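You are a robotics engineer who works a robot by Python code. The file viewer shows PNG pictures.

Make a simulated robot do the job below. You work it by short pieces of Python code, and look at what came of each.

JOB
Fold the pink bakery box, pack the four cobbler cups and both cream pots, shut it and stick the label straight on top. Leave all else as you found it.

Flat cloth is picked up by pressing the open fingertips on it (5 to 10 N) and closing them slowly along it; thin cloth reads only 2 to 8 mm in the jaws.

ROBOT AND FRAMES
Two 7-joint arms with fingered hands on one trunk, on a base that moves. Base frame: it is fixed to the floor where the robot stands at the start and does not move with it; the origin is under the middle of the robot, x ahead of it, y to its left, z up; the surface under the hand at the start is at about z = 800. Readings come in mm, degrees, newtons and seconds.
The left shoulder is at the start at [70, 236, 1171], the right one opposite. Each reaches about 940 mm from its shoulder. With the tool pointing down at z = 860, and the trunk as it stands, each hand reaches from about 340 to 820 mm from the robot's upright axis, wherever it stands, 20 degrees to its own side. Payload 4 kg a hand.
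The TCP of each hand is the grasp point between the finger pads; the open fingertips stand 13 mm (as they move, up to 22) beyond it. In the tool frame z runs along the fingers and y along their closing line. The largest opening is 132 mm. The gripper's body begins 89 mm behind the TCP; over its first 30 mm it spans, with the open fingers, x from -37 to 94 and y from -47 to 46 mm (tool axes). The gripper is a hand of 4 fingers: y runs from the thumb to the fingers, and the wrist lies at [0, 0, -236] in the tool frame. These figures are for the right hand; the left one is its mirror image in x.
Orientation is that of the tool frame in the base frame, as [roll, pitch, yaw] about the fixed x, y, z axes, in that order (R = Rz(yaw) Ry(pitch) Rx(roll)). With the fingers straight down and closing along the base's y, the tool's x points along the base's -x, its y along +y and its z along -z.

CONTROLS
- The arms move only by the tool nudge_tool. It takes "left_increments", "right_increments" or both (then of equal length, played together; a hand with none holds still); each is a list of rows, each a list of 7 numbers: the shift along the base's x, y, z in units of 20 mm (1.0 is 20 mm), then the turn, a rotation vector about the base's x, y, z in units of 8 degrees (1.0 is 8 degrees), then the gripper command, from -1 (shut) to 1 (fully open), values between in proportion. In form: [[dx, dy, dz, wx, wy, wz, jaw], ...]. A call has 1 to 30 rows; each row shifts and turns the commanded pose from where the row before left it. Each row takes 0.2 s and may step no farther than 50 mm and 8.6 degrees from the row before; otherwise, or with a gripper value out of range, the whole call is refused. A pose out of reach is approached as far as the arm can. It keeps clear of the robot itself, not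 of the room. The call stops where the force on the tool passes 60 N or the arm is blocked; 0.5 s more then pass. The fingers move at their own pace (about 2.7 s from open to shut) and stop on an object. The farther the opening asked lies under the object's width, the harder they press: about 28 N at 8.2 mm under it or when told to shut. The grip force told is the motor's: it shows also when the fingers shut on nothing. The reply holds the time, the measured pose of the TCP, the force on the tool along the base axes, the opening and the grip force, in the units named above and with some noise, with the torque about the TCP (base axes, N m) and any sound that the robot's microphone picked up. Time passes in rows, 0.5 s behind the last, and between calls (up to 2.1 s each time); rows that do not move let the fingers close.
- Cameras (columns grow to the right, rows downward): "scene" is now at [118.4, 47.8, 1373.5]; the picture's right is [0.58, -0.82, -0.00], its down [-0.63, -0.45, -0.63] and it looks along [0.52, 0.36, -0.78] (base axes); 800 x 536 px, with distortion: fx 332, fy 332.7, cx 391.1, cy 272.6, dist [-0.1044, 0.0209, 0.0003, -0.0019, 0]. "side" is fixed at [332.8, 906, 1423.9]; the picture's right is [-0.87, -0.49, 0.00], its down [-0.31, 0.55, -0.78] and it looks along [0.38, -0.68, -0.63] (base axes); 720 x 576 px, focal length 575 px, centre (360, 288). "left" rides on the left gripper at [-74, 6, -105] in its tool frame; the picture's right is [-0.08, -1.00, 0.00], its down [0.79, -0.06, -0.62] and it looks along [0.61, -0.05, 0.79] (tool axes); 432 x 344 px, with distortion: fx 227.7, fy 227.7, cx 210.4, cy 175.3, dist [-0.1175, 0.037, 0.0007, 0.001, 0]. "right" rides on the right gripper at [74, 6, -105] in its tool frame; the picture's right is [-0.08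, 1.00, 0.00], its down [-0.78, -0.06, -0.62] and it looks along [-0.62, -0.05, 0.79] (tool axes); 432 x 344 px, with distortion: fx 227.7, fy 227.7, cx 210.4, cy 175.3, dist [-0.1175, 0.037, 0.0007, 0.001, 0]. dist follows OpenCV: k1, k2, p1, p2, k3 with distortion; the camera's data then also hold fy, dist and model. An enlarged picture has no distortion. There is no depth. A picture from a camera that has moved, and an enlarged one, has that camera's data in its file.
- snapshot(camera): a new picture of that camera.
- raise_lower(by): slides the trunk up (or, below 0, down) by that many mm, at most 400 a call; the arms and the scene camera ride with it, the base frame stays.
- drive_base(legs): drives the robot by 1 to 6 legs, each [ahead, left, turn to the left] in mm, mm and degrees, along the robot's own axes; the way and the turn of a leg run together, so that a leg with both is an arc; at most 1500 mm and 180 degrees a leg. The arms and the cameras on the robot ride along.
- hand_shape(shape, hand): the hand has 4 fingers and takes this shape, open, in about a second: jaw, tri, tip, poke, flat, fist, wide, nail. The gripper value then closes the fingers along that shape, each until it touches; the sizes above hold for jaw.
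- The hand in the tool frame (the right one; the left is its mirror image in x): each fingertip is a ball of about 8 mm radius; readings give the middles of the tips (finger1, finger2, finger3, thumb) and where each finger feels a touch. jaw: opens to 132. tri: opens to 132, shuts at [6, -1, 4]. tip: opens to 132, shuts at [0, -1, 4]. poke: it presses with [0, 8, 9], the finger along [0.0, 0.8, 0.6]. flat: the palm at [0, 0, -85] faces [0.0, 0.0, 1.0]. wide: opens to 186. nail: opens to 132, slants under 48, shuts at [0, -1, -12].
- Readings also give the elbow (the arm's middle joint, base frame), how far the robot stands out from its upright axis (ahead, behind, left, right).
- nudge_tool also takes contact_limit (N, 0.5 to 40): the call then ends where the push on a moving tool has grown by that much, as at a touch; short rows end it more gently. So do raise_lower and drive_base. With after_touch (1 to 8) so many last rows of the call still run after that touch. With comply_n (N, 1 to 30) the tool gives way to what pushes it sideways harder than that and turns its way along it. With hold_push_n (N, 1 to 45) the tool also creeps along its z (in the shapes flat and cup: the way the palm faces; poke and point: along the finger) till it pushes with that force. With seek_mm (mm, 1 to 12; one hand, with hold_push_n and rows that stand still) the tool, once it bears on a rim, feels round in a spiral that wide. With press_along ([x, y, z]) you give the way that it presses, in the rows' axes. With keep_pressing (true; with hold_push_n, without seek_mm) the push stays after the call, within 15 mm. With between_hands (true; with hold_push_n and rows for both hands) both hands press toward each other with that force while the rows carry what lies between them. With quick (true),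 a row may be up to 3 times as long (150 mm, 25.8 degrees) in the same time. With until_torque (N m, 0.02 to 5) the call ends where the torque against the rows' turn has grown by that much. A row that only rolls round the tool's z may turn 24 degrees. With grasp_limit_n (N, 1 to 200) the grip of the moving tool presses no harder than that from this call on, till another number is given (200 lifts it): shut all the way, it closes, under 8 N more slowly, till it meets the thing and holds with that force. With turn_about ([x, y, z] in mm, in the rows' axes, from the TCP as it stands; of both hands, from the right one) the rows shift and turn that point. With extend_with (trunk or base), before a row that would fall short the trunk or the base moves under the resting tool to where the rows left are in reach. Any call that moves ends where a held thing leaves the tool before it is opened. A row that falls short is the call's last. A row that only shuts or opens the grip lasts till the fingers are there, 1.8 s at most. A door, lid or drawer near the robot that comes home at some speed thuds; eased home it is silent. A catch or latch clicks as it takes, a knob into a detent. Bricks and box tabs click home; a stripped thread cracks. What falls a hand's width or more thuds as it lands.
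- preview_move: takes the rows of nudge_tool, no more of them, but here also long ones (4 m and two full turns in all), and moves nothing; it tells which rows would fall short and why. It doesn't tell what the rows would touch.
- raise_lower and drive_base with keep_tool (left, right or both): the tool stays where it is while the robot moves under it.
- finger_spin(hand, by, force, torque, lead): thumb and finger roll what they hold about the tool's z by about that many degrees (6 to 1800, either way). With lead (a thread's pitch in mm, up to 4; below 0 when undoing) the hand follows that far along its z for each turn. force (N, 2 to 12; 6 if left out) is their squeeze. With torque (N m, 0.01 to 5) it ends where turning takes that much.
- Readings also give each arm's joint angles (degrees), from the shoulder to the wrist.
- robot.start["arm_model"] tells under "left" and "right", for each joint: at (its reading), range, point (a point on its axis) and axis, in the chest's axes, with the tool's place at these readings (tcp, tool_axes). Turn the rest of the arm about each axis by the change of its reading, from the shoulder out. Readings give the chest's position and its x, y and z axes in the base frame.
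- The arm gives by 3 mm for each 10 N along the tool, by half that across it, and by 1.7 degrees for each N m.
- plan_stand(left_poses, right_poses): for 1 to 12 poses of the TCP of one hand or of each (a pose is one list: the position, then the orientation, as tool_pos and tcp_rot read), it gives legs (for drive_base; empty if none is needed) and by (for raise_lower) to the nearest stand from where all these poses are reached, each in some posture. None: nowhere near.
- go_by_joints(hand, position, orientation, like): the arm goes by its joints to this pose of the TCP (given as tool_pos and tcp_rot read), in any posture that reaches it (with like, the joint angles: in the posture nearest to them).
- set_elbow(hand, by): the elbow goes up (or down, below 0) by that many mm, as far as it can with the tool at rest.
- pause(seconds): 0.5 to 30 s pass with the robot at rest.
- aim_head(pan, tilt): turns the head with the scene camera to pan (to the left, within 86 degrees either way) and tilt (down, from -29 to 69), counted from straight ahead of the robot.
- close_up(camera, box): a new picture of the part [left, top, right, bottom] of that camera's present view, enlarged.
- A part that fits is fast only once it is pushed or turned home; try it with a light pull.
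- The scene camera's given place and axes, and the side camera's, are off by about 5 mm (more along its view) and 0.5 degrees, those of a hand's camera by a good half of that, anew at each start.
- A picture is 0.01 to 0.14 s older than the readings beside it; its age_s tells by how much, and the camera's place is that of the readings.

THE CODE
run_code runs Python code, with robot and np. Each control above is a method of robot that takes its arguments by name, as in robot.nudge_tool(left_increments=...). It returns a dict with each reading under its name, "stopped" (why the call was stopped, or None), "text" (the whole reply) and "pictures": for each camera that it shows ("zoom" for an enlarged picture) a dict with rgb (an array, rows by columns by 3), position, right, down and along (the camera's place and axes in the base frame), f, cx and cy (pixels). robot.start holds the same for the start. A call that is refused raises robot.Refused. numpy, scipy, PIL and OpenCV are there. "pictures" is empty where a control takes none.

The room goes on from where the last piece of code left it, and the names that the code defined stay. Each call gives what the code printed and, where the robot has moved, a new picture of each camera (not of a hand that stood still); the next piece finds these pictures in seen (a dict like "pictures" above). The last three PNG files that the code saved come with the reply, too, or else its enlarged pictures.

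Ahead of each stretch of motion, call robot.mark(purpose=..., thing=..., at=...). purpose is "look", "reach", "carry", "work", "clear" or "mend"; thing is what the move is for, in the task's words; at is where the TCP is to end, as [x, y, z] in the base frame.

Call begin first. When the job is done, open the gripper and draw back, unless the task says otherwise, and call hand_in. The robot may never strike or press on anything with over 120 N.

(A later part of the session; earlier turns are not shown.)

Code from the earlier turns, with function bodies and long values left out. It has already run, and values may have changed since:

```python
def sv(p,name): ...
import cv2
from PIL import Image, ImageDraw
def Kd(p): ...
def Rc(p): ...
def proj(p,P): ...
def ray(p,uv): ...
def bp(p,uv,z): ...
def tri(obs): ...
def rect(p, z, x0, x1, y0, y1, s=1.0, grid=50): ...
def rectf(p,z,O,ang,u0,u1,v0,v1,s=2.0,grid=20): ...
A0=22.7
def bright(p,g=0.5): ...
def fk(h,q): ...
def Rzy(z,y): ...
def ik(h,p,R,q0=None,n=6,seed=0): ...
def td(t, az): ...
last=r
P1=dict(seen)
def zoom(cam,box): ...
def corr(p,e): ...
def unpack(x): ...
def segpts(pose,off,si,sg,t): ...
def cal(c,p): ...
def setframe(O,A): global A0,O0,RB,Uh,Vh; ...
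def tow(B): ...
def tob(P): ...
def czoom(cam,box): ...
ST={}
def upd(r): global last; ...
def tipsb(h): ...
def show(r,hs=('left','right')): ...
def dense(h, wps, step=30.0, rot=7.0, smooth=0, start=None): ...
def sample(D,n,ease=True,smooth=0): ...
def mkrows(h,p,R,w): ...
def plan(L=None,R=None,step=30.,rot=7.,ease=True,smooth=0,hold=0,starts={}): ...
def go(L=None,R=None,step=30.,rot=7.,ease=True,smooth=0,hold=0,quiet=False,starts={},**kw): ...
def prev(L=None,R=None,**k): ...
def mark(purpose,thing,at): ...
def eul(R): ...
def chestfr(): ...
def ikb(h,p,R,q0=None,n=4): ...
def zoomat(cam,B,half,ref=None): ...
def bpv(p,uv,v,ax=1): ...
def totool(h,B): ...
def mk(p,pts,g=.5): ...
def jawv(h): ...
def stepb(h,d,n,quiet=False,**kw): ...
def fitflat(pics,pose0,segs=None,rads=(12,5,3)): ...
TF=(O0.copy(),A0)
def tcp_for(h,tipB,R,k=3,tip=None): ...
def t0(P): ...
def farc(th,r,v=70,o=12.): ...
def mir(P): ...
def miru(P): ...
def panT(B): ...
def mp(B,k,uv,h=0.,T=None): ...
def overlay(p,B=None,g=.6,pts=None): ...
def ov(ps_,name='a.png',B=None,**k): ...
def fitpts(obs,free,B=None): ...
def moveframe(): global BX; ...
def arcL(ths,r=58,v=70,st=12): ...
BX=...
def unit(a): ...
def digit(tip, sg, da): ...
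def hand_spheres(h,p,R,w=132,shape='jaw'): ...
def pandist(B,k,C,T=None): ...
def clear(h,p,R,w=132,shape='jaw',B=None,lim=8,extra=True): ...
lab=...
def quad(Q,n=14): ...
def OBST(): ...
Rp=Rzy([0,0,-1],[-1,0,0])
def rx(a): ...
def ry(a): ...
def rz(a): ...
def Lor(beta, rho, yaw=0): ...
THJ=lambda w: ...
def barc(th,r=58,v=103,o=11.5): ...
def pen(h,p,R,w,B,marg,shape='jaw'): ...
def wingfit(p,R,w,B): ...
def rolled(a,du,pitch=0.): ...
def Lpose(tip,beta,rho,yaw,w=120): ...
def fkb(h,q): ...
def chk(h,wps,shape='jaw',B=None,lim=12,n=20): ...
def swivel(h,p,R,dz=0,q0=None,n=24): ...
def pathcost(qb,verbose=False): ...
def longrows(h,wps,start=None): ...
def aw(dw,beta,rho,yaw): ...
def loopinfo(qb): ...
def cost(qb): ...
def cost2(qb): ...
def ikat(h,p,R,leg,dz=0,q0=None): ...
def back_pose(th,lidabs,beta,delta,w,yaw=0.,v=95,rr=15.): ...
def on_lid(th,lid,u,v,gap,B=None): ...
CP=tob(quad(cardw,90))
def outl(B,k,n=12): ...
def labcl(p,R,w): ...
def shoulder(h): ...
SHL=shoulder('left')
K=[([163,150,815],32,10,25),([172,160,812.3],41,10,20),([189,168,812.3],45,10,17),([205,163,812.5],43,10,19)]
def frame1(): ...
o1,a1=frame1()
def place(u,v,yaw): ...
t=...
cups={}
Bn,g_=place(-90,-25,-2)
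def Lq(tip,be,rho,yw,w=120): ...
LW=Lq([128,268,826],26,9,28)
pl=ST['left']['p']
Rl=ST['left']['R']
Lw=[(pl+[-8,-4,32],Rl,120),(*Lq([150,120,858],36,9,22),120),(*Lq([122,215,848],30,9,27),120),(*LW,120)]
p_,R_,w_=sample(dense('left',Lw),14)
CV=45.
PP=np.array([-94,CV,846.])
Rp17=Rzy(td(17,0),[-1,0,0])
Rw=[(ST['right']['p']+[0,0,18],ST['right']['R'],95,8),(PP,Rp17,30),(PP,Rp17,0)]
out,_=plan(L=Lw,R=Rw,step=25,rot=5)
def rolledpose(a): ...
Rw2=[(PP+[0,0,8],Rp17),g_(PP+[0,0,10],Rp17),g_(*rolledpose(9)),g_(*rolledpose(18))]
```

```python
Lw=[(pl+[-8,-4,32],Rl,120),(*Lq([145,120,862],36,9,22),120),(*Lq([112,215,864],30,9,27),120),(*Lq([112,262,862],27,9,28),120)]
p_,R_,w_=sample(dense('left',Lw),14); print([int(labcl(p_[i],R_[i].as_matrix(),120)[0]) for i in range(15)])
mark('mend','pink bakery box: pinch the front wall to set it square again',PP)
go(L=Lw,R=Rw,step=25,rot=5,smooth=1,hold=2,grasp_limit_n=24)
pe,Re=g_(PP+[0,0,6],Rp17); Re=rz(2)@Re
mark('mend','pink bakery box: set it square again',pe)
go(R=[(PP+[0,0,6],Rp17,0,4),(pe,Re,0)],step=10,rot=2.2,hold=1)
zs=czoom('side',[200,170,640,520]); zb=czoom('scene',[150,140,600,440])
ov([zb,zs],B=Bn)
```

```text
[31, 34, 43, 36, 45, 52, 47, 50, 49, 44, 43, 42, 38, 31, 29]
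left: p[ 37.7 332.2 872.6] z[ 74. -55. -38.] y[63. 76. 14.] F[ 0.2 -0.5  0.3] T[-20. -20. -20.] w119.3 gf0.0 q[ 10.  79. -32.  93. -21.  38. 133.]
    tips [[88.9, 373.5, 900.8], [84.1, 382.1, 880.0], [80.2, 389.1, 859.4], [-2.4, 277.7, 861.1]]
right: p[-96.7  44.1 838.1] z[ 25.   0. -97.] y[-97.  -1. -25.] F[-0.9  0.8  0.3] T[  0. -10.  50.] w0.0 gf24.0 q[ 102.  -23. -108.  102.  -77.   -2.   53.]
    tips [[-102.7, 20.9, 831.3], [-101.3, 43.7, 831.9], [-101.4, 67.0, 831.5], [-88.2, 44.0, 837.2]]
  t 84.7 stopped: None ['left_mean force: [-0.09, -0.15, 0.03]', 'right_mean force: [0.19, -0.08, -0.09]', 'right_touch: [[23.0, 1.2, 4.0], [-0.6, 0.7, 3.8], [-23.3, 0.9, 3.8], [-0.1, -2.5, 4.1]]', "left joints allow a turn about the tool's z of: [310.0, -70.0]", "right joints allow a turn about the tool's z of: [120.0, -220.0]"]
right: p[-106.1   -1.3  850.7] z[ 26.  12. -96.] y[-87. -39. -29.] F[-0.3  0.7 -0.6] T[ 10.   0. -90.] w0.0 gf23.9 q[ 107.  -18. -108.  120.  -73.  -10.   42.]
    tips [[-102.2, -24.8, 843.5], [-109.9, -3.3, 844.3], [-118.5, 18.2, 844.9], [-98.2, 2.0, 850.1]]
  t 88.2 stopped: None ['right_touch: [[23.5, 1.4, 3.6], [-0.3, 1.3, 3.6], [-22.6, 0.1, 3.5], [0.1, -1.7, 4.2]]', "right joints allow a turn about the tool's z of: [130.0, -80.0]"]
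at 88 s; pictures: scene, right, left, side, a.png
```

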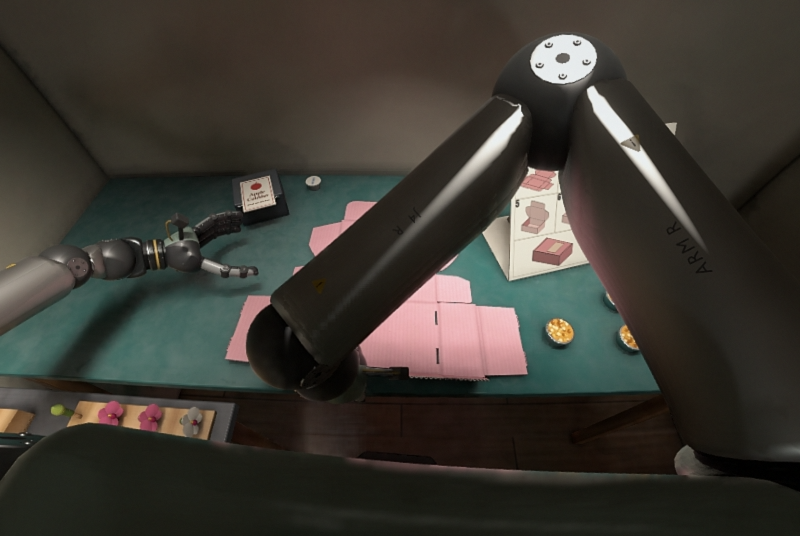

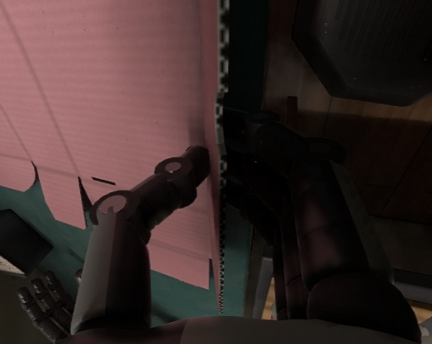

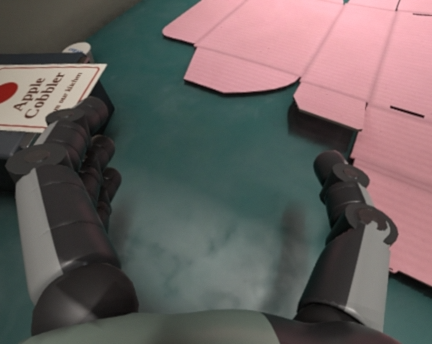

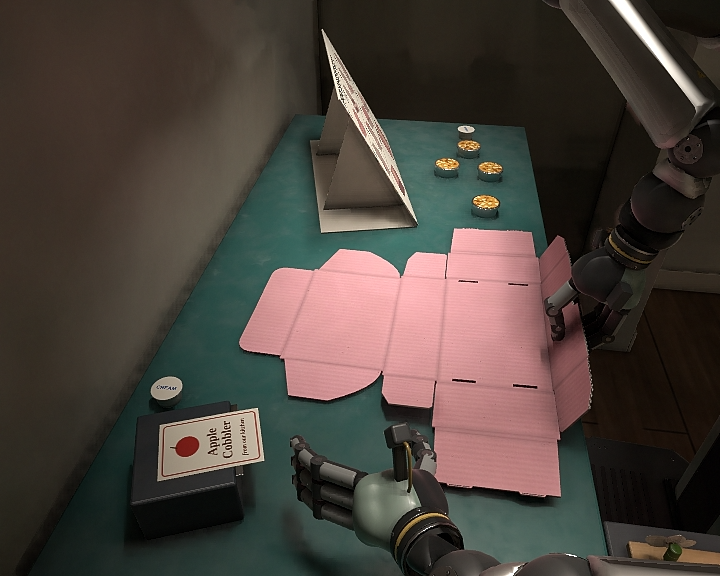

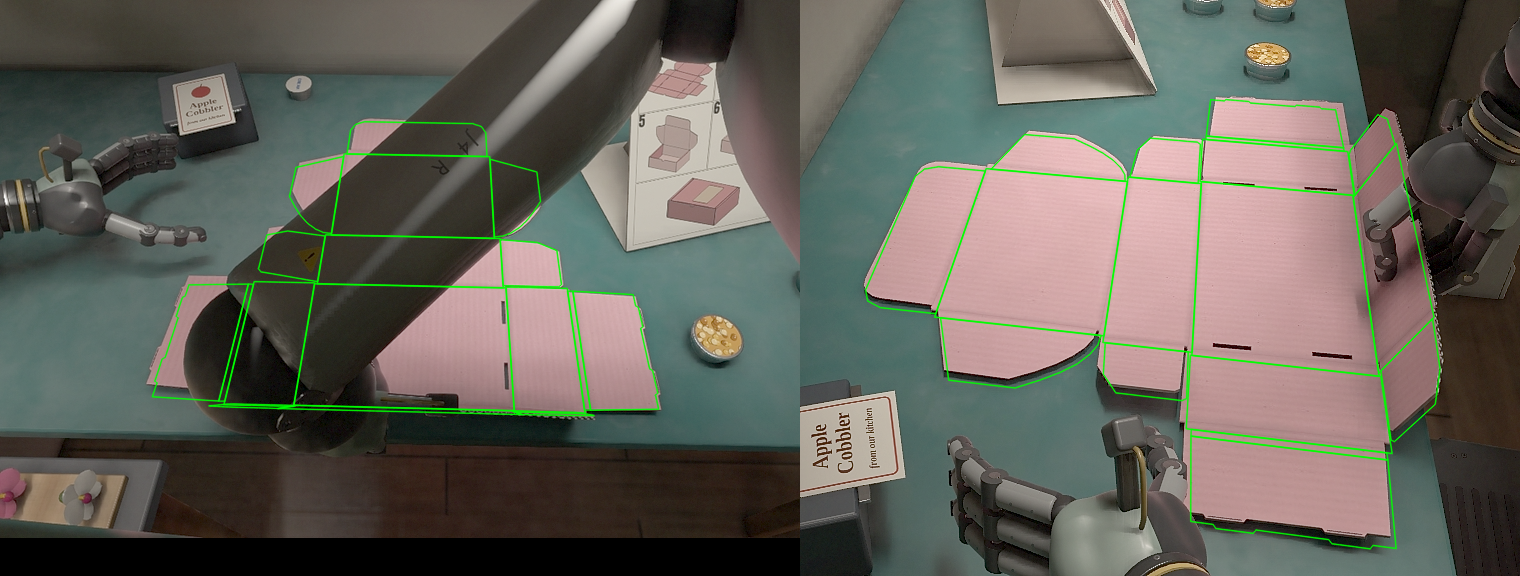

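```python
obs=[(zs,(391,513),'iL',(73.3,284,1.3)),(zs,(591,536),'iL',(-73.3,284,1.3)),(zs,(417,98),'iR',(73.3,-284,1.3)),(zs,(542,103),'iR',(-73.3,-284,1.3)),(zs,(228,131),'wR',(281,-180.7,1.3)),(zs,(146,372),'wL',(281,180.7,1.3)),(zs,(590,443),'oL',(-80.3,201.3,1.3)),(zs,(382,421),'oL',(80.3,201.3,1.3)),
(zb,(660,409),'iR',(-73.3,-284,1.3)),(zb,(637,295),'iR',(73.3,-284,1.3)),(zb,(147,384),'iL',(-73.3,284,1.3)),(zb,(189,277),'iL',(73.3,284,1.3)),(zb,(538,171),'wR',(281,-180.7,1.3))]
Bt=fitpts(obs,['du','dv','dz','roll','pitch','yaw'],B=Bn)
BX.update({k:Bt[k] for k in ('du','dv','yaw')}); moveframe(); show(last)
PP=ST['right']['p']-[0,0,Bt['dz']+79*np.radians(Bt['pitch'])+45*np.radians(Bt['roll'])]; Rp17=ST['right']['R']; print(PP,tob(lab).round(0).tolist())
LWAIT=Lpose([120,255,826],25,9,26); LMID=Lpose([140,185,824],22,8,22); LIN=Lpose([171,96,824],15,11,13)
Bpred=dict(BX,dv=-14,dz=80,roll=15.5,pitch=7)
for P_ in (LWAIT,LMID,LIN): print(labcl(*P_,120),clear('left',*P_,120,B=Bpred,lim=10),ikat('left',*P_,[0,0,0]))
print(clear('left',*LIN,120,B=dict(BX,back=23),lim=10))
```

```text
{'du': -5.2, 'dv': -7.4, 'dz': 9.0, 'roll': 0.3, 'pitch': 1.7, 'yaw': 21.2} res [5.9 2.2 4.8 0.7 0.3 0.8 0.6 1.2 1.7 1.5 3.6 1.6 4.2]
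left: p[162.2 300.9 872.7] z[ 50. -78. -38.] y[86. 48. 14.] F[ 0.7  0.1 -0.7] T[ 13.   6. -20.] w119.3 gf0.1 q[ 10.  79. -32.  93. -20.  38. 133.]
    tips [[224.9, 320.9, 900.9], [223.5, 330.6, 880.1], [222.4, 338.5, 859.5], [105.1, 264.6, 861.2]]
right: p[-91.9  42.1 850.7] z[ 29.   2. -96.] y[-96.  -5. -29.] F[-0.   0.8 -0.6] T[  9.  -3. -90.] w0.0 gf23.9 q[ 107.  -18. -108.  120.  -73.  -10.   42.]
    tips [[-96.7, 18.8, 843.5], [-96.2, 41.6, 844.3], [-96.4, 64.8, 844.9], [-83.4, 42.4, 850.1]]
  t 88.2 stopped: None ['right_touch: [[23.5, 1.4, 3.6], [-0.3, 1.3, 3.6], [-22.6, 0.1, 3.5], [0.1, -1.7, 4.2]]', "right joints allow a turn about the tool's z of: [130.0, -80.0]"]
[-91.9  42.1 839.1] [[397.0, 305.0, 875.0], [375.0, 368.0, 868.0], [263.0, 330.0, 873.0], [293.0, 259.0, 872.0]]
(np.float64(19.756297326196826), np.float64(16.492843783429407)) ['label:f-23d 20'] (np.float64(0.0), [15.0, 64.0, -25.0, 79.0, -44.0, 39.0, 114.0])
(np.float64(29.93546097845988), np.float64(12.617880111406635)) ['label:f-23d 30'] (np.float64(0.0), [25.0, 58.0, -34.0, 78.0, -44.0, 36.0, 114.0])
(np.float64(42.557189121836444), np.float64(8.931491631581139)) ['wL:f-23d 0o', 'table:palm 9'] (np.float64(0.0), [42.0, 46.0, -52.0, 66.0, -44.0, 44.0, 108.0])
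['back:tht 4o', 'lid:tht -2o', 'eBL:thp 4o', 'wL:tht -11o', 'table:palm 9']
at 88 s; pictures: none, as the robot has not moved
```

```python
def rolledpose(a,dz=0):
    c=np.array([0,-287,799.3]); return c+rx(a)@(PP-c)+[0,0,dz],rx(a)@Rp17
Rw=[(*rolledpose(a),0) for a in (6,12,19)]
mark('work','pink bakery box: tilt it to get under the back wall',Rw[-1][0])
go(L=[(*LWAIT,120)],R=Rw,step=14,rot=3,smooth=1,hold=1)
zs=czoom('side',[200,170,640,520]); zb=czoom('scene',[150,140,600,440])
ov([zb,zs],B=dict(BX,dv=-17,dz=86,roll=17,pitch=7))
```

```text
left: p[183.1 288.6 839.1] z[ 46. -81. -36.] y[89. 44. 14.] F[ 0.6 -0.2  0.2] T[  3.   9. -10.] w119.3 gf0.1 q[ 20.  70. -38.  82. -30.  41. 123.]
    tips [[246.4, 305.9, 867.5], [245.8, 315.2, 846.4], [245.3, 322.6, 825.7], [124.2, 255.1, 827.9]]
right: p[-92.1   9.7 945.1] z[ 29.  33. -90.] y[-96.   5. -29.] F[ 0.4  0.5 -0.3] T[-94.  34.  40.] w0.0 gf24.2 q[113.   5. -98. 142. -67. -17.  44.]
    tips [[-97.3, -9.8, 931.8], [-96.4, 11.3, 938.8], [-96.8, 33.7, 946.3], [-83.6, 10.1, 944.7]]
  t 90.4 stopped: None ['right_touch: [[22.8, 0.1, 4.7], [-0.6, 1.1, 3.8], [-23.0, 0.1, 4.5], [-0.1, -2.2, 4.6]]', "left joints allow a turn about the tool's z of: [320.0, -80.0]", "right joints allow a turn about the tool's z of: [130.0, -210.0]"]
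at 90 s; pictures: scene, right, left, side, a.png
```

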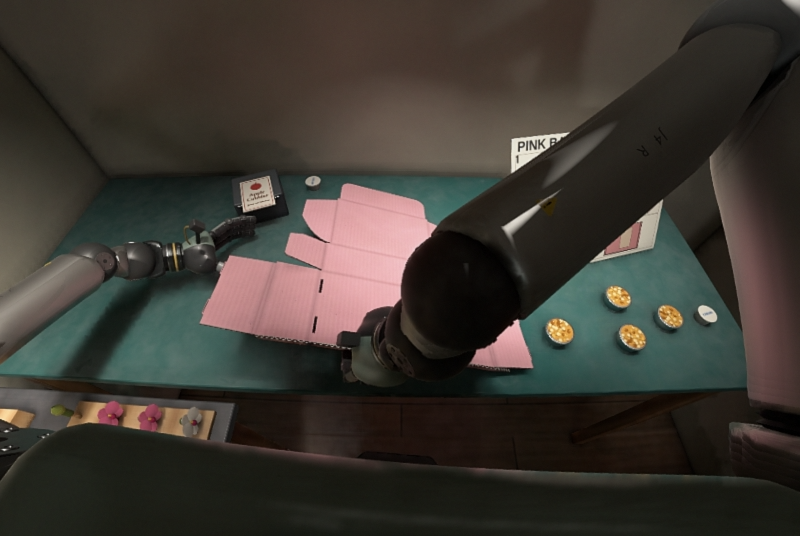

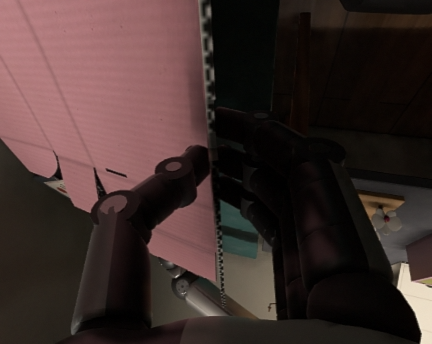

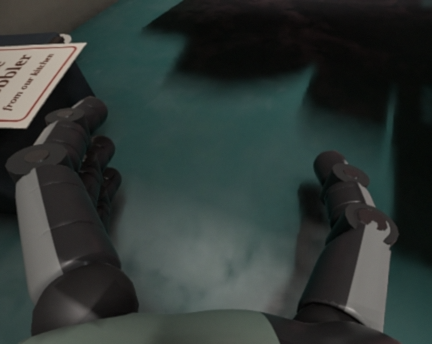

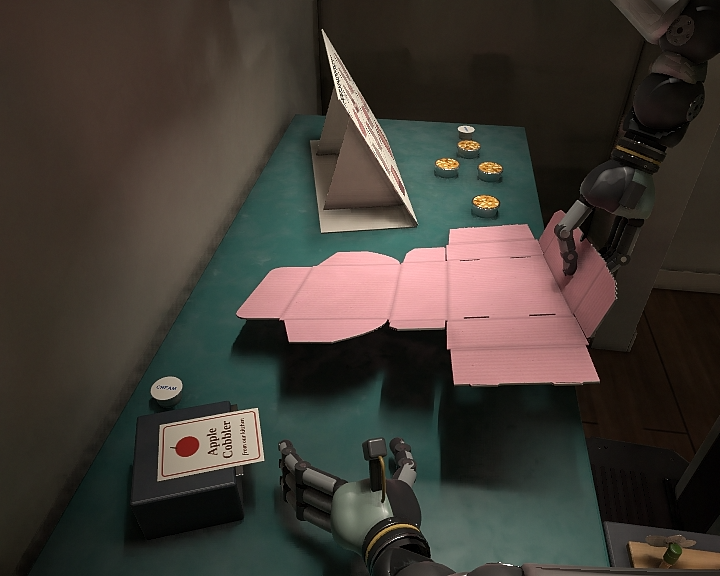

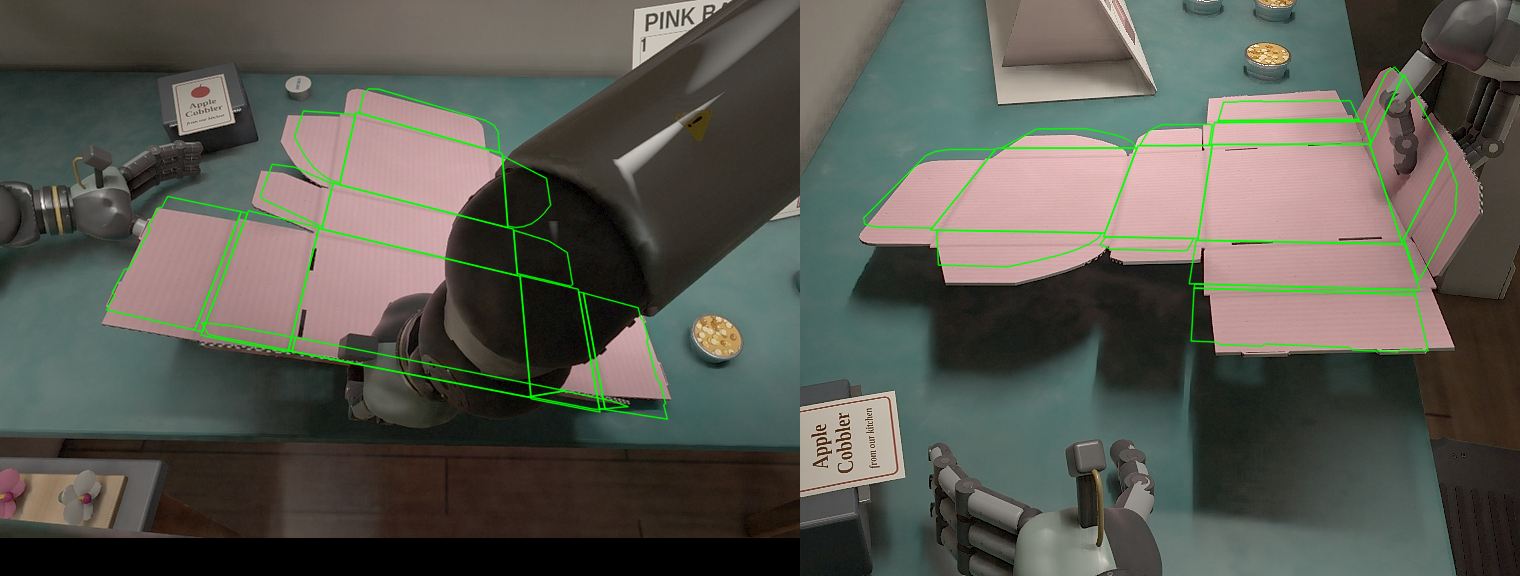

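```python
obs=[(zs,(415,351),'iL',(73.3,284,1.3)),(zs,(653,347),'iL',(-73.3,284,1.3)),(zs,(409,98),'iR',(73.3,-284,1.3)),(zs,(535,91),'iR',(-73.3,-284,1.3)),(zs,(231,136),'wR',(281,-180.7,1.3)),(zs,(146,281),'wL',(281,180.7,1.3)),(zs,(636,287),'oL',(-80.3,201.3,1.3)),(zs,(404,292),'oL',(80.3,201.3,1.3)),(zs,(131,245),'lid',(311,111.6,1.3)),
(zb,(671,398),'iR',(-73.3,-284,1.3)),(zb,(102,324),'iL',(-73.3,284,1.3)),(zb,(158,209),'iL',(73.3,284,1.3)),(zb,(288,116),'wL',(281,180.7,1.3))]
Bt=fitpts(obs,['du','dv','dz','roll','pitch','yaw'],B=dict(BX,dv=-17,dz=86,roll=17,pitch=7))
Yw=Bt['yaw']; piv=np.array([-85,44,0.])
gy=lambda p,R:(rz(Yw)@(np.array(p)-piv)+piv,rz(Yw)@R)
LMID=Lpose([135,185,824],22,8,22); LIN=gy(*Lpose([171,94,824],15,11,11))
for P_ in (LMID,LIN): print(P_[0],labcl(*P_,120),clear('left',*P_,120,B=Bt,lim=10))
```

```text
{'du': 0.7, 'dv': -16.5, 'dz': 88.3, 'roll': 16.4, 'pitch': 7.6, 'yaw': 3.6} res [0.3 0.8 0.1 0.3 7.7 1.8 1.4 1.3 1.1 2.8 1.1 1.8 0.4]
[197.7 214.7 834.3] (np.float64(34.3876169343587), np.float64(12.617880111406635)) []
[232.7 131.3 838. ] (np.float64(44.36469994944203), np.float64(9.91436044842419)) ['wL:f-23d 8o', 'table:palm 10']
at 90 s; pictures: none, as the robot has not moved
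```

```python
Yw=1.2; LIN=gy(*Lpose([170,94,824],15,11,11))
mark('reach','back wall of the box',LIN[0])
go(L=[(*LMID,120),(*LIN,120)],step=22,rot=5,smooth=1)
Rw=[(*rolledpose(a),0) for a in (12,5)]+[(*rolledpose(0,-1),0)]
mark('carry','pink bakery box: set it down',Rw[-1][0])
go(R=Rw,step=16,rot=3,smooth=1,hold=1); show(last,['left'])
zs=czoom('side',[200,170,640,520]); zb=czoom('scene',[150,140,600,440])
ov([zb,zs],B=dict(BX,dz=17,pitch=-12,yaw=1))
```

```text
left: p[232.2 116.3 836.4] z[ 25. -94. -21.] y[96. 21. 19.] F[ 0.9 -0.7 -0.2] T[ -5. -73. -40.] w119.3 gf0.1 q[ 42.  48. -55.  68. -40.  45. 110.]
    tips [[295.1, 120.3, 870.1], [298.9, 126.5, 848.3], [302.2, 130.9, 827.0], [167.7, 97.9, 821.8]]
  t 92.9 stopped: None ['right_touch: [[23.6, 1.3, 4.0], [-0.6, 1.1, 4.5], [-23.2, 0.0, 4.6], [0.4, -1.6, 3.8]]', "left joints allow a turn about the tool's z of: [350.0, -90.0]"]
right: p[-92.   42.8 838.4] z[ 29.   1. -96.] y[-96.  -5. -29.] F[1.  0.1 1. ] T[-32. -31. -90.] w0.0 gf23.9 q[ 106.  -20. -110.  119.  -72.  -12.   42.]
    tips [[-97.8, 18.9, 830.6], [-96.9, 42.6, 832.0], [-95.4, 65.7, 831.8], [-83.4, 43.0, 837.9]]
  t 95.2 stopped: None ['left_touch: [[-31.7, 50.1, -62.2], -, -, -]', 'right_touch: [[23.4, 2.7, 3.2], [0.7, 1.3, 3.9], [-22.9, -0.2, 3.8], [0.5, -2.4, 4.9]]', "right joints allow a turn about the tool's z of: [130.0, -70.0]"]
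left: p[232.3 116.5 836.3] z[ 25. -94. -21.] y[96. 21. 19.] F[ 0.1  0.7 -1. ] T[-63.   2.   0.] w119.9 gf0.2 q[ 42.  48. -55.  68. -40.  45. 110.]
    tips [[295.2, 120.6, 870.0], [299.0, 126.8, 848.1], [302.3, 131.2, 826.8], [166.1, 98.0, 821.5]]
  t 95.2 stopped: None ['left_touch: [[-31.7, 50.1, -62.2], -, -, -]', 'right_touch: [[23.4, 2.7, 3.2], [0.7, 1.3, 3.9], [-22.9, -0.2, 3.8], [0.5, -2.4, 4.9]]', "right joints allow a turn about the tool's z of: [130.0, -70.0]"]
at 95 s; pictures: scene, right, left, side, a.png
```

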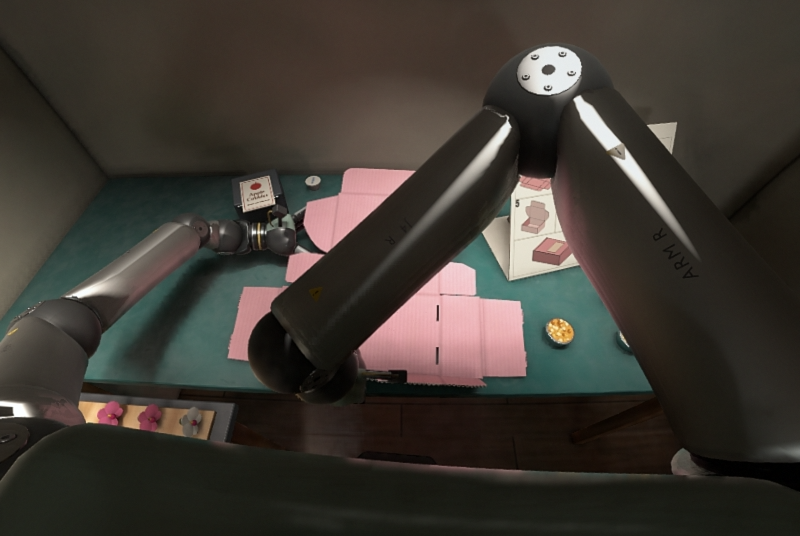

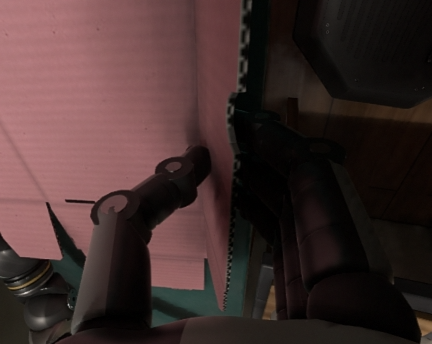

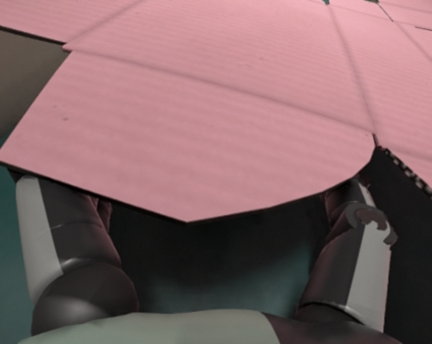

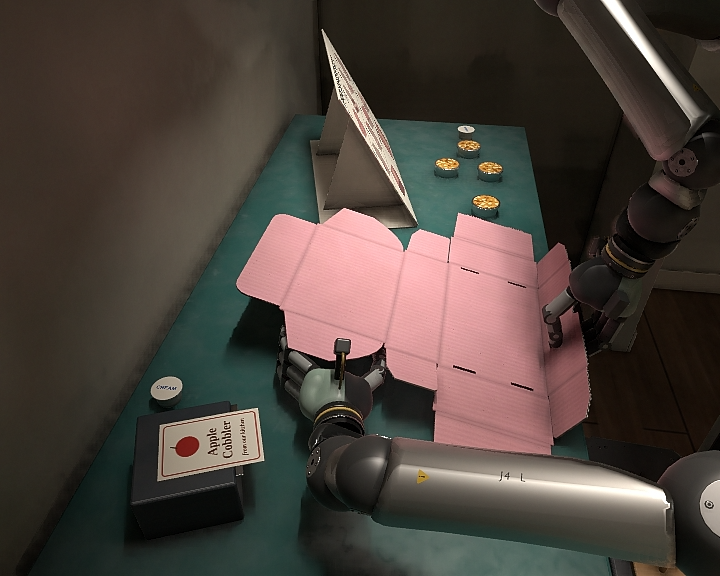

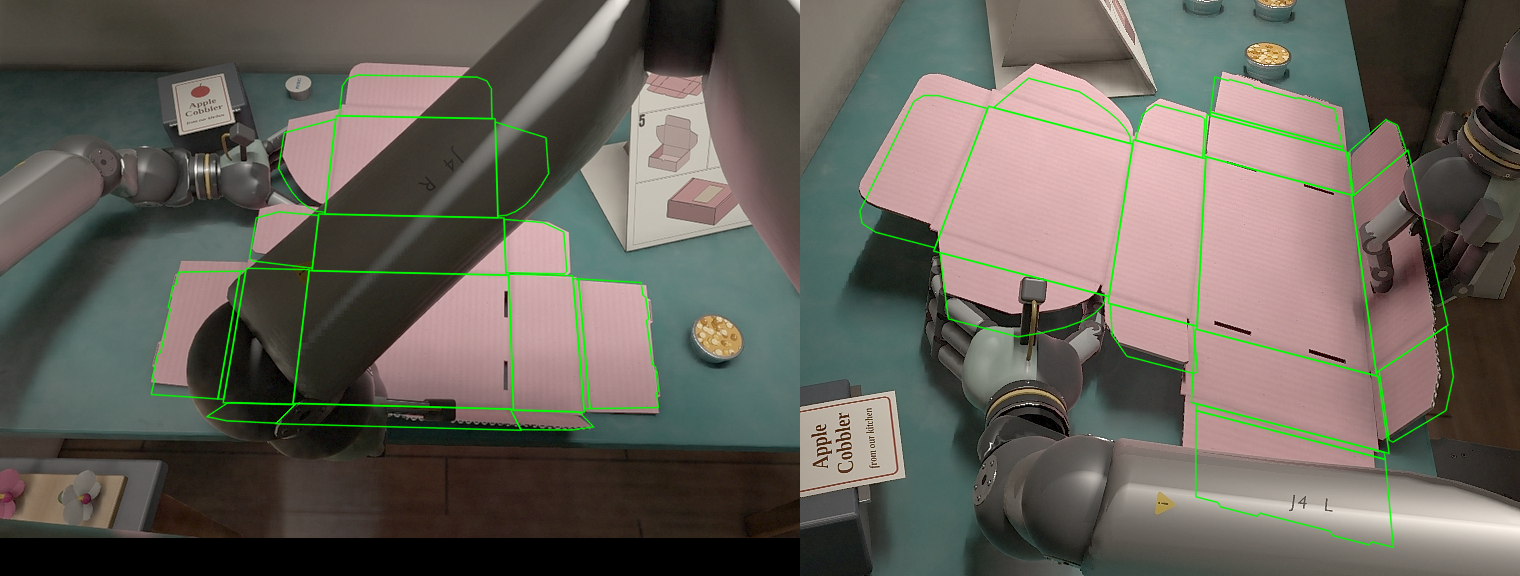

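```python
Rh=Rzy(td(-2.5,0),[-1,0,0])
Rw=[([-96,44,843],Rzy(td(15,0),[-1,0,0]),40),([-90,52,853],Rzy(td(6,0),[-1,0,0]),90),([-84,58,852],Rh,120)]
mark('work','pink bakery box: hold its base down',[-88,58,815])
go(R=Rw,step=15,rot=4,smooth=1,hold=2)
go(R=[([-85,58,828],Rh,120,10),([-89,58,812],Rh,120,5)],ease=False)
r=robot.nudge_tool(right_increments=[[0,0,0,0,0,0,jawv('right')]]*3,hold_push_n=24,keep_pressing=True); show(r)
zs=czoom('side',[200,170,640,520]); zb=czoom('scene',[150,140,600,440])
ov([zb,zs],B=dict(BX,back=22))
```

```text
right: p[-84.8  58.6 851.9] z[  -5.    0. -100.] y[-100.    0.    5.] F[-0.  -0.4 -0.2] T[-6. 13. 20.] w83.9 gf0.1 q[ 102.  -11. -106.  107.  -68.    8.   25.]
    tips [[-137.1, 35.4, 848.1], [-136.1, 59.2, 849.0], [-135.6, 81.3, 849.3], [-32.5, 58.9, 845.2]]
  t 98.7 stopped: None ['left_mean force: [0.02, -0.04, -0.21]', 'left_touch: [[-32.5, 50.5, -59.7], -, -, -]', 'right_mean force: [-0.13, 0.14, -0.2]', "right joints allow a turn about the tool's z of: [150.0, -170.0]"]
right: p[-87.6  58.7 818.3] z[  -1.    0. -100.] y[-100.    0.    1.] F[ 0.6 -1.6 13.4] T[  -37. -1103.   -80.] w120.7 gf0.2 q[  99.  -13. -110.  106.  -66.    3.   26.]
    tips [[-155.7, 35.5, 813.3], [-155.2, 58.6, 813.8], [-156.0, 81.8, 814.0], [-13.6, 58.2, 814.9]]
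  t 100.5 stopped: None ['left_touch: [[-31.1, 48.4, -60.1], -, -, [-8.8, -72.6, -20.7]]', 'right_touch: [-, -, -, [2.3, -80.9, 9.5]]', "right joints allow a turn about the tool's z of: [150.0, -140.0]"]
left: p[232.4 116.8 836.3] z[ 25. -95. -21.] y[96. 21. 20.] F[ 2.4  0.3 -3.4] T[ -28. -256.  -10.] w119.5 gf0.1 q[ 42.  48. -55.  68. -40.  46. 109.]
    tips [[295.1, 120.9, 870.5], [299.0, 127.1, 848.7], [302.5, 131.4, 827.4], [167.6, 98.7, 821.6]]
right: p[-85.5  59.4 813. ] z[   0.    0. -100.] y[-100.    0.   -0.] F[ 2.4 -1.5 18.8] T[  -44. -1505.  -130.] w120.7 gf0.1 q[  99.  -13. -110.  106.  -66.    2.   26.]
    tips [[-153.4, 36.2, 806.8], [-152.9, 59.3, 807.4], [-153.7, 82.5, 807.5], [-13.0, 58.3, 809.8]]
  t 101.6 stopped: None ['left_mean force: [0.82, 1.59, -4.23]', 'left_touch: [[-31.4, 47.4, -60.9], -, -, [-8.0, -75.1, -19.3]]', 'right_mean force: [2.45, -0.72, 16.56]', 'right_still pressing with: 24', 'right_touch: [-, -, -, [0.4, -78.9, 10.6]]', "right joints allow a turn about the tool's z of: [150.0, -140.0]"]
at 102 s; pictures: scene, right, side, a.png
```

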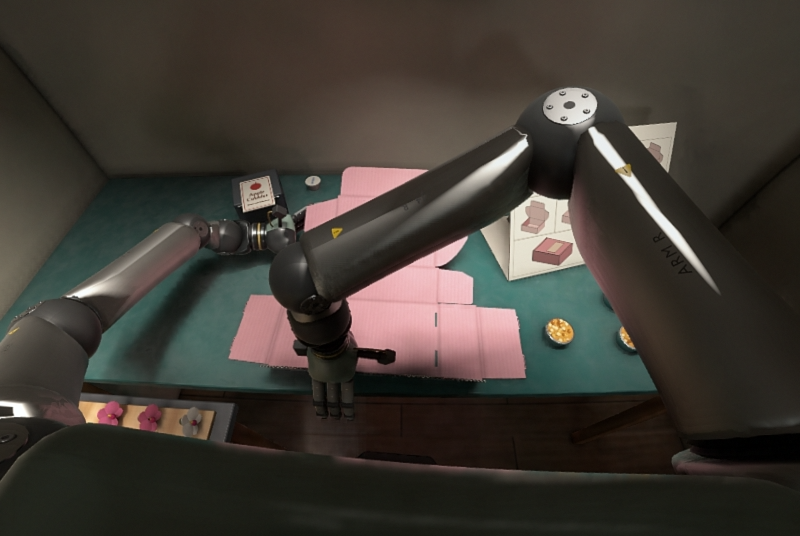

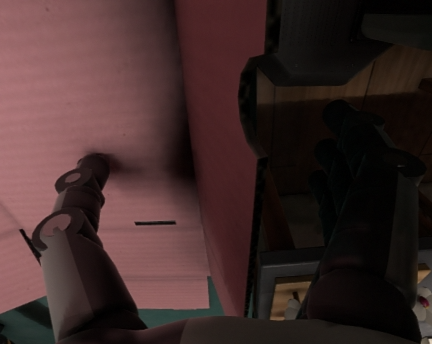

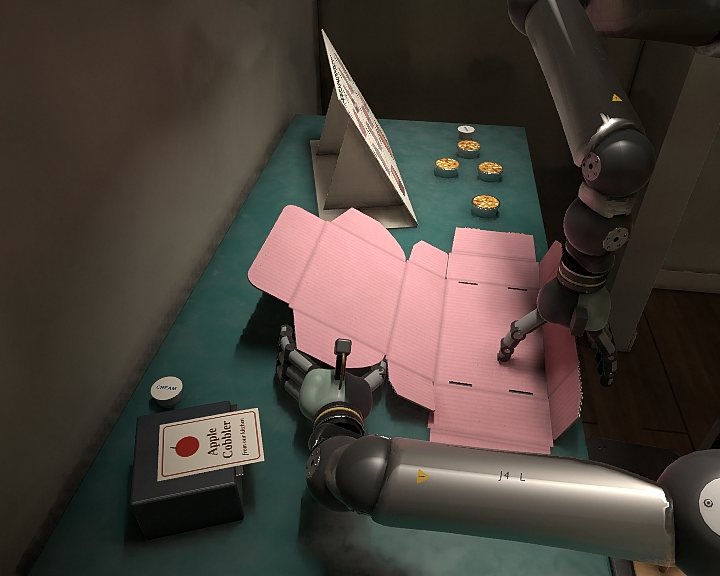

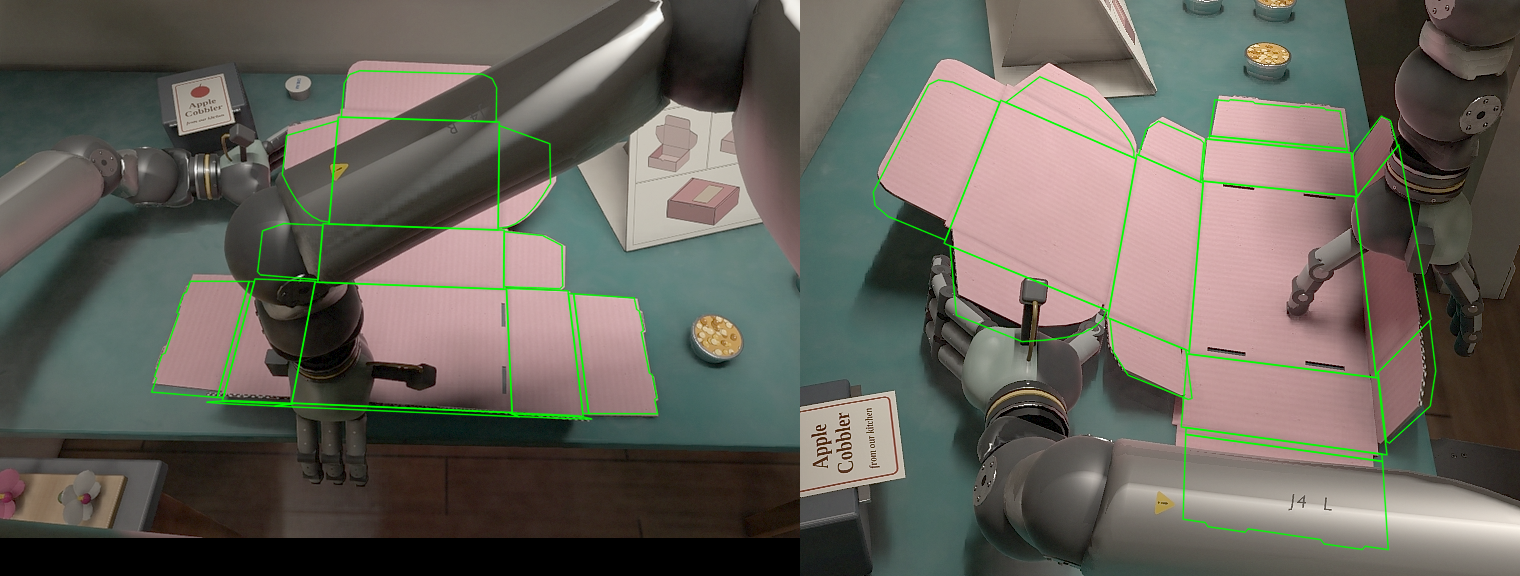

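```python
obs=[(zs,(416,94),'iR',(73.3,-284,1.3)),(zs,(546,106),'iR',(-73.3,-284,1.3)),(zs,(248,63),'wR',(281,-180.7,1.3)),(zs,(374,423),'oL',(80.3,201.3,1.3)),(zs,(363,117),'eBR',(139,-194.6,1.3)),(zs,(148,225),'lid',(311,111.6,1.3)),(zs,(336,152),'back',(157,-119.5,1.3)),
(zb,(657,413),'iR',(-73.3,-284,1.3)),(zb,(638,297),'iR',(73.3,-284,1.3)),(zb,(154,386),'iL',(-73.3,284,1.3)),(zb,(193,275),'iL',(73.3,284,1.3)),(zb,(565,245),'eBR',(139,-194.6,1.3))]
BX.update(back=22,lid=4)
BX=fitpts(obs,['du','dv','yaw','back','lid']); moveframe(); BF=dict(BX,dz=0,pitch=0)
print(tipsb('left'))
KA=[(32,35,14,15,120,10),(45,47,13,15,120,8),(60,62,12,15,120,6),(78,80,10,15,120,4),(95,97,9,16,120,3)]
Lw=[]
for a in KA:
    p,R,B=back_pose(*a,rr=13); Lw.append((p,R,120)); print(p,clear('left',p,R,120,B=dict(B,wL=6),lim=3))
p,R,B=back_pose(118,112,8,22,120,3,rr=13); p2,R2,B=back_pose(140,105,8,18,120,3,rr=13)
out,_=plan(L=Lw+[(p,R,120),(p2,R2,120)],step=14,rot=6); t=robot.preview_move(**out)['text']; print(t.split('\n')[0])
if t.startswith('every'):
    mark('work','back wall of the box: fold up',Lw[-1][0])
    go(L=Lw,step=14,rot=6,hold=2); show(last,['right'])
    zs=czoom('side',[240,110,640,480]); zb=czoom('scene',[150,140,600,440])
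    ov([zb,zs],B=dict(BX,back=95,lid=2))
```

```text
{'du': 2.6, 'dv': -2.0, 'yaw': -0.8, 'back': 22.1, 'lid': 6.2} res [3.8 7.3 2.2 1.4 4.5 1.  1.6 2.7 2.2 0.9 1.3 0.2]
[[290.6 127.2 870.5]
 [294.4 133.4 848.7]
 [297.9 137.8 827.4]
 [163.5 103.1 821.6]]
[228.  111.  861.7] ['lid:tht -2o', 'wL:tht -7o']
[211.4 108.6 892.7] ['lid:tht -1o', 'wL:thp -6o']
[183.2 106.2 924.2] ['lid:tht -1o', 'wL:thp -6o']
[139.7 103.8 950.7] ['lid:tht -1o', 'wL:thp -5o']
[ 94.2 102.6 961.8] ['lid:thd -1o', 'wL:thp -4o']
every row is in reach
left: p[ 97.1 103.2 965.1] z[ 17. -99.   2.] y[16.  5. 99.] F[ 1.8  1.1 -0.2] T[  18. -133.  -90.] w119.8 gf0.0 q[ 27.  69. -51. 105. -10.  49.  64.]
    tips [[87.1, 98.3, 1035.8], [109.5, 102.4, 1032.5], [131.1, 104.8, 1028.8], [86.2, 95.9, 895.9]]
  t 105.5 stopped: None ['left_mean force: [2.26, 0.93, 0.2]', 'left_touch: [-, -, -, [-9.0, -62.9, -49.5]]', 'right_mean force: [5.67, 1.28, 22.7]', 'right_still pressing with: 24', 'right_touch: [-, -, -, [1.3, -76.0, 12.1]]', "left joints allow a turn about the tool's z of: [250.0, -130.0]"]
right: p[-87.6  59.6 812.9] z[   2.    1. -100.] y[-100.   -1.   -2.] F[ 6.7  0.7 22.4] T[  -41. -1805.   -10.] w119.8 gf0.1 q[  99.  -13. -111.  107.  -66.    1.   26.]
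    tips [[-155.1, 35.4, 805.7], [-155.0, 58.5, 806.3], [-156.1, 81.6, 806.5], [-16.4, 60.4, 810.3]]
  t 105.5 stopped: None ['left_mean force: [2.26, 0.93, 0.2]', 'left_touch: [-, -, -, [-9.0, -62.9, -49.5]]', 'right_mean force: [5.67, 1.28, 22.7]', 'right_still pressing with: 24', 'right_touch: [-, -, -, [1.3, -76.0, 12.1]]', "left joints allow a turn about the tool's z of: [250.0, -130.0]"]
at 106 s; pictures: scene, left, side, a.png
```

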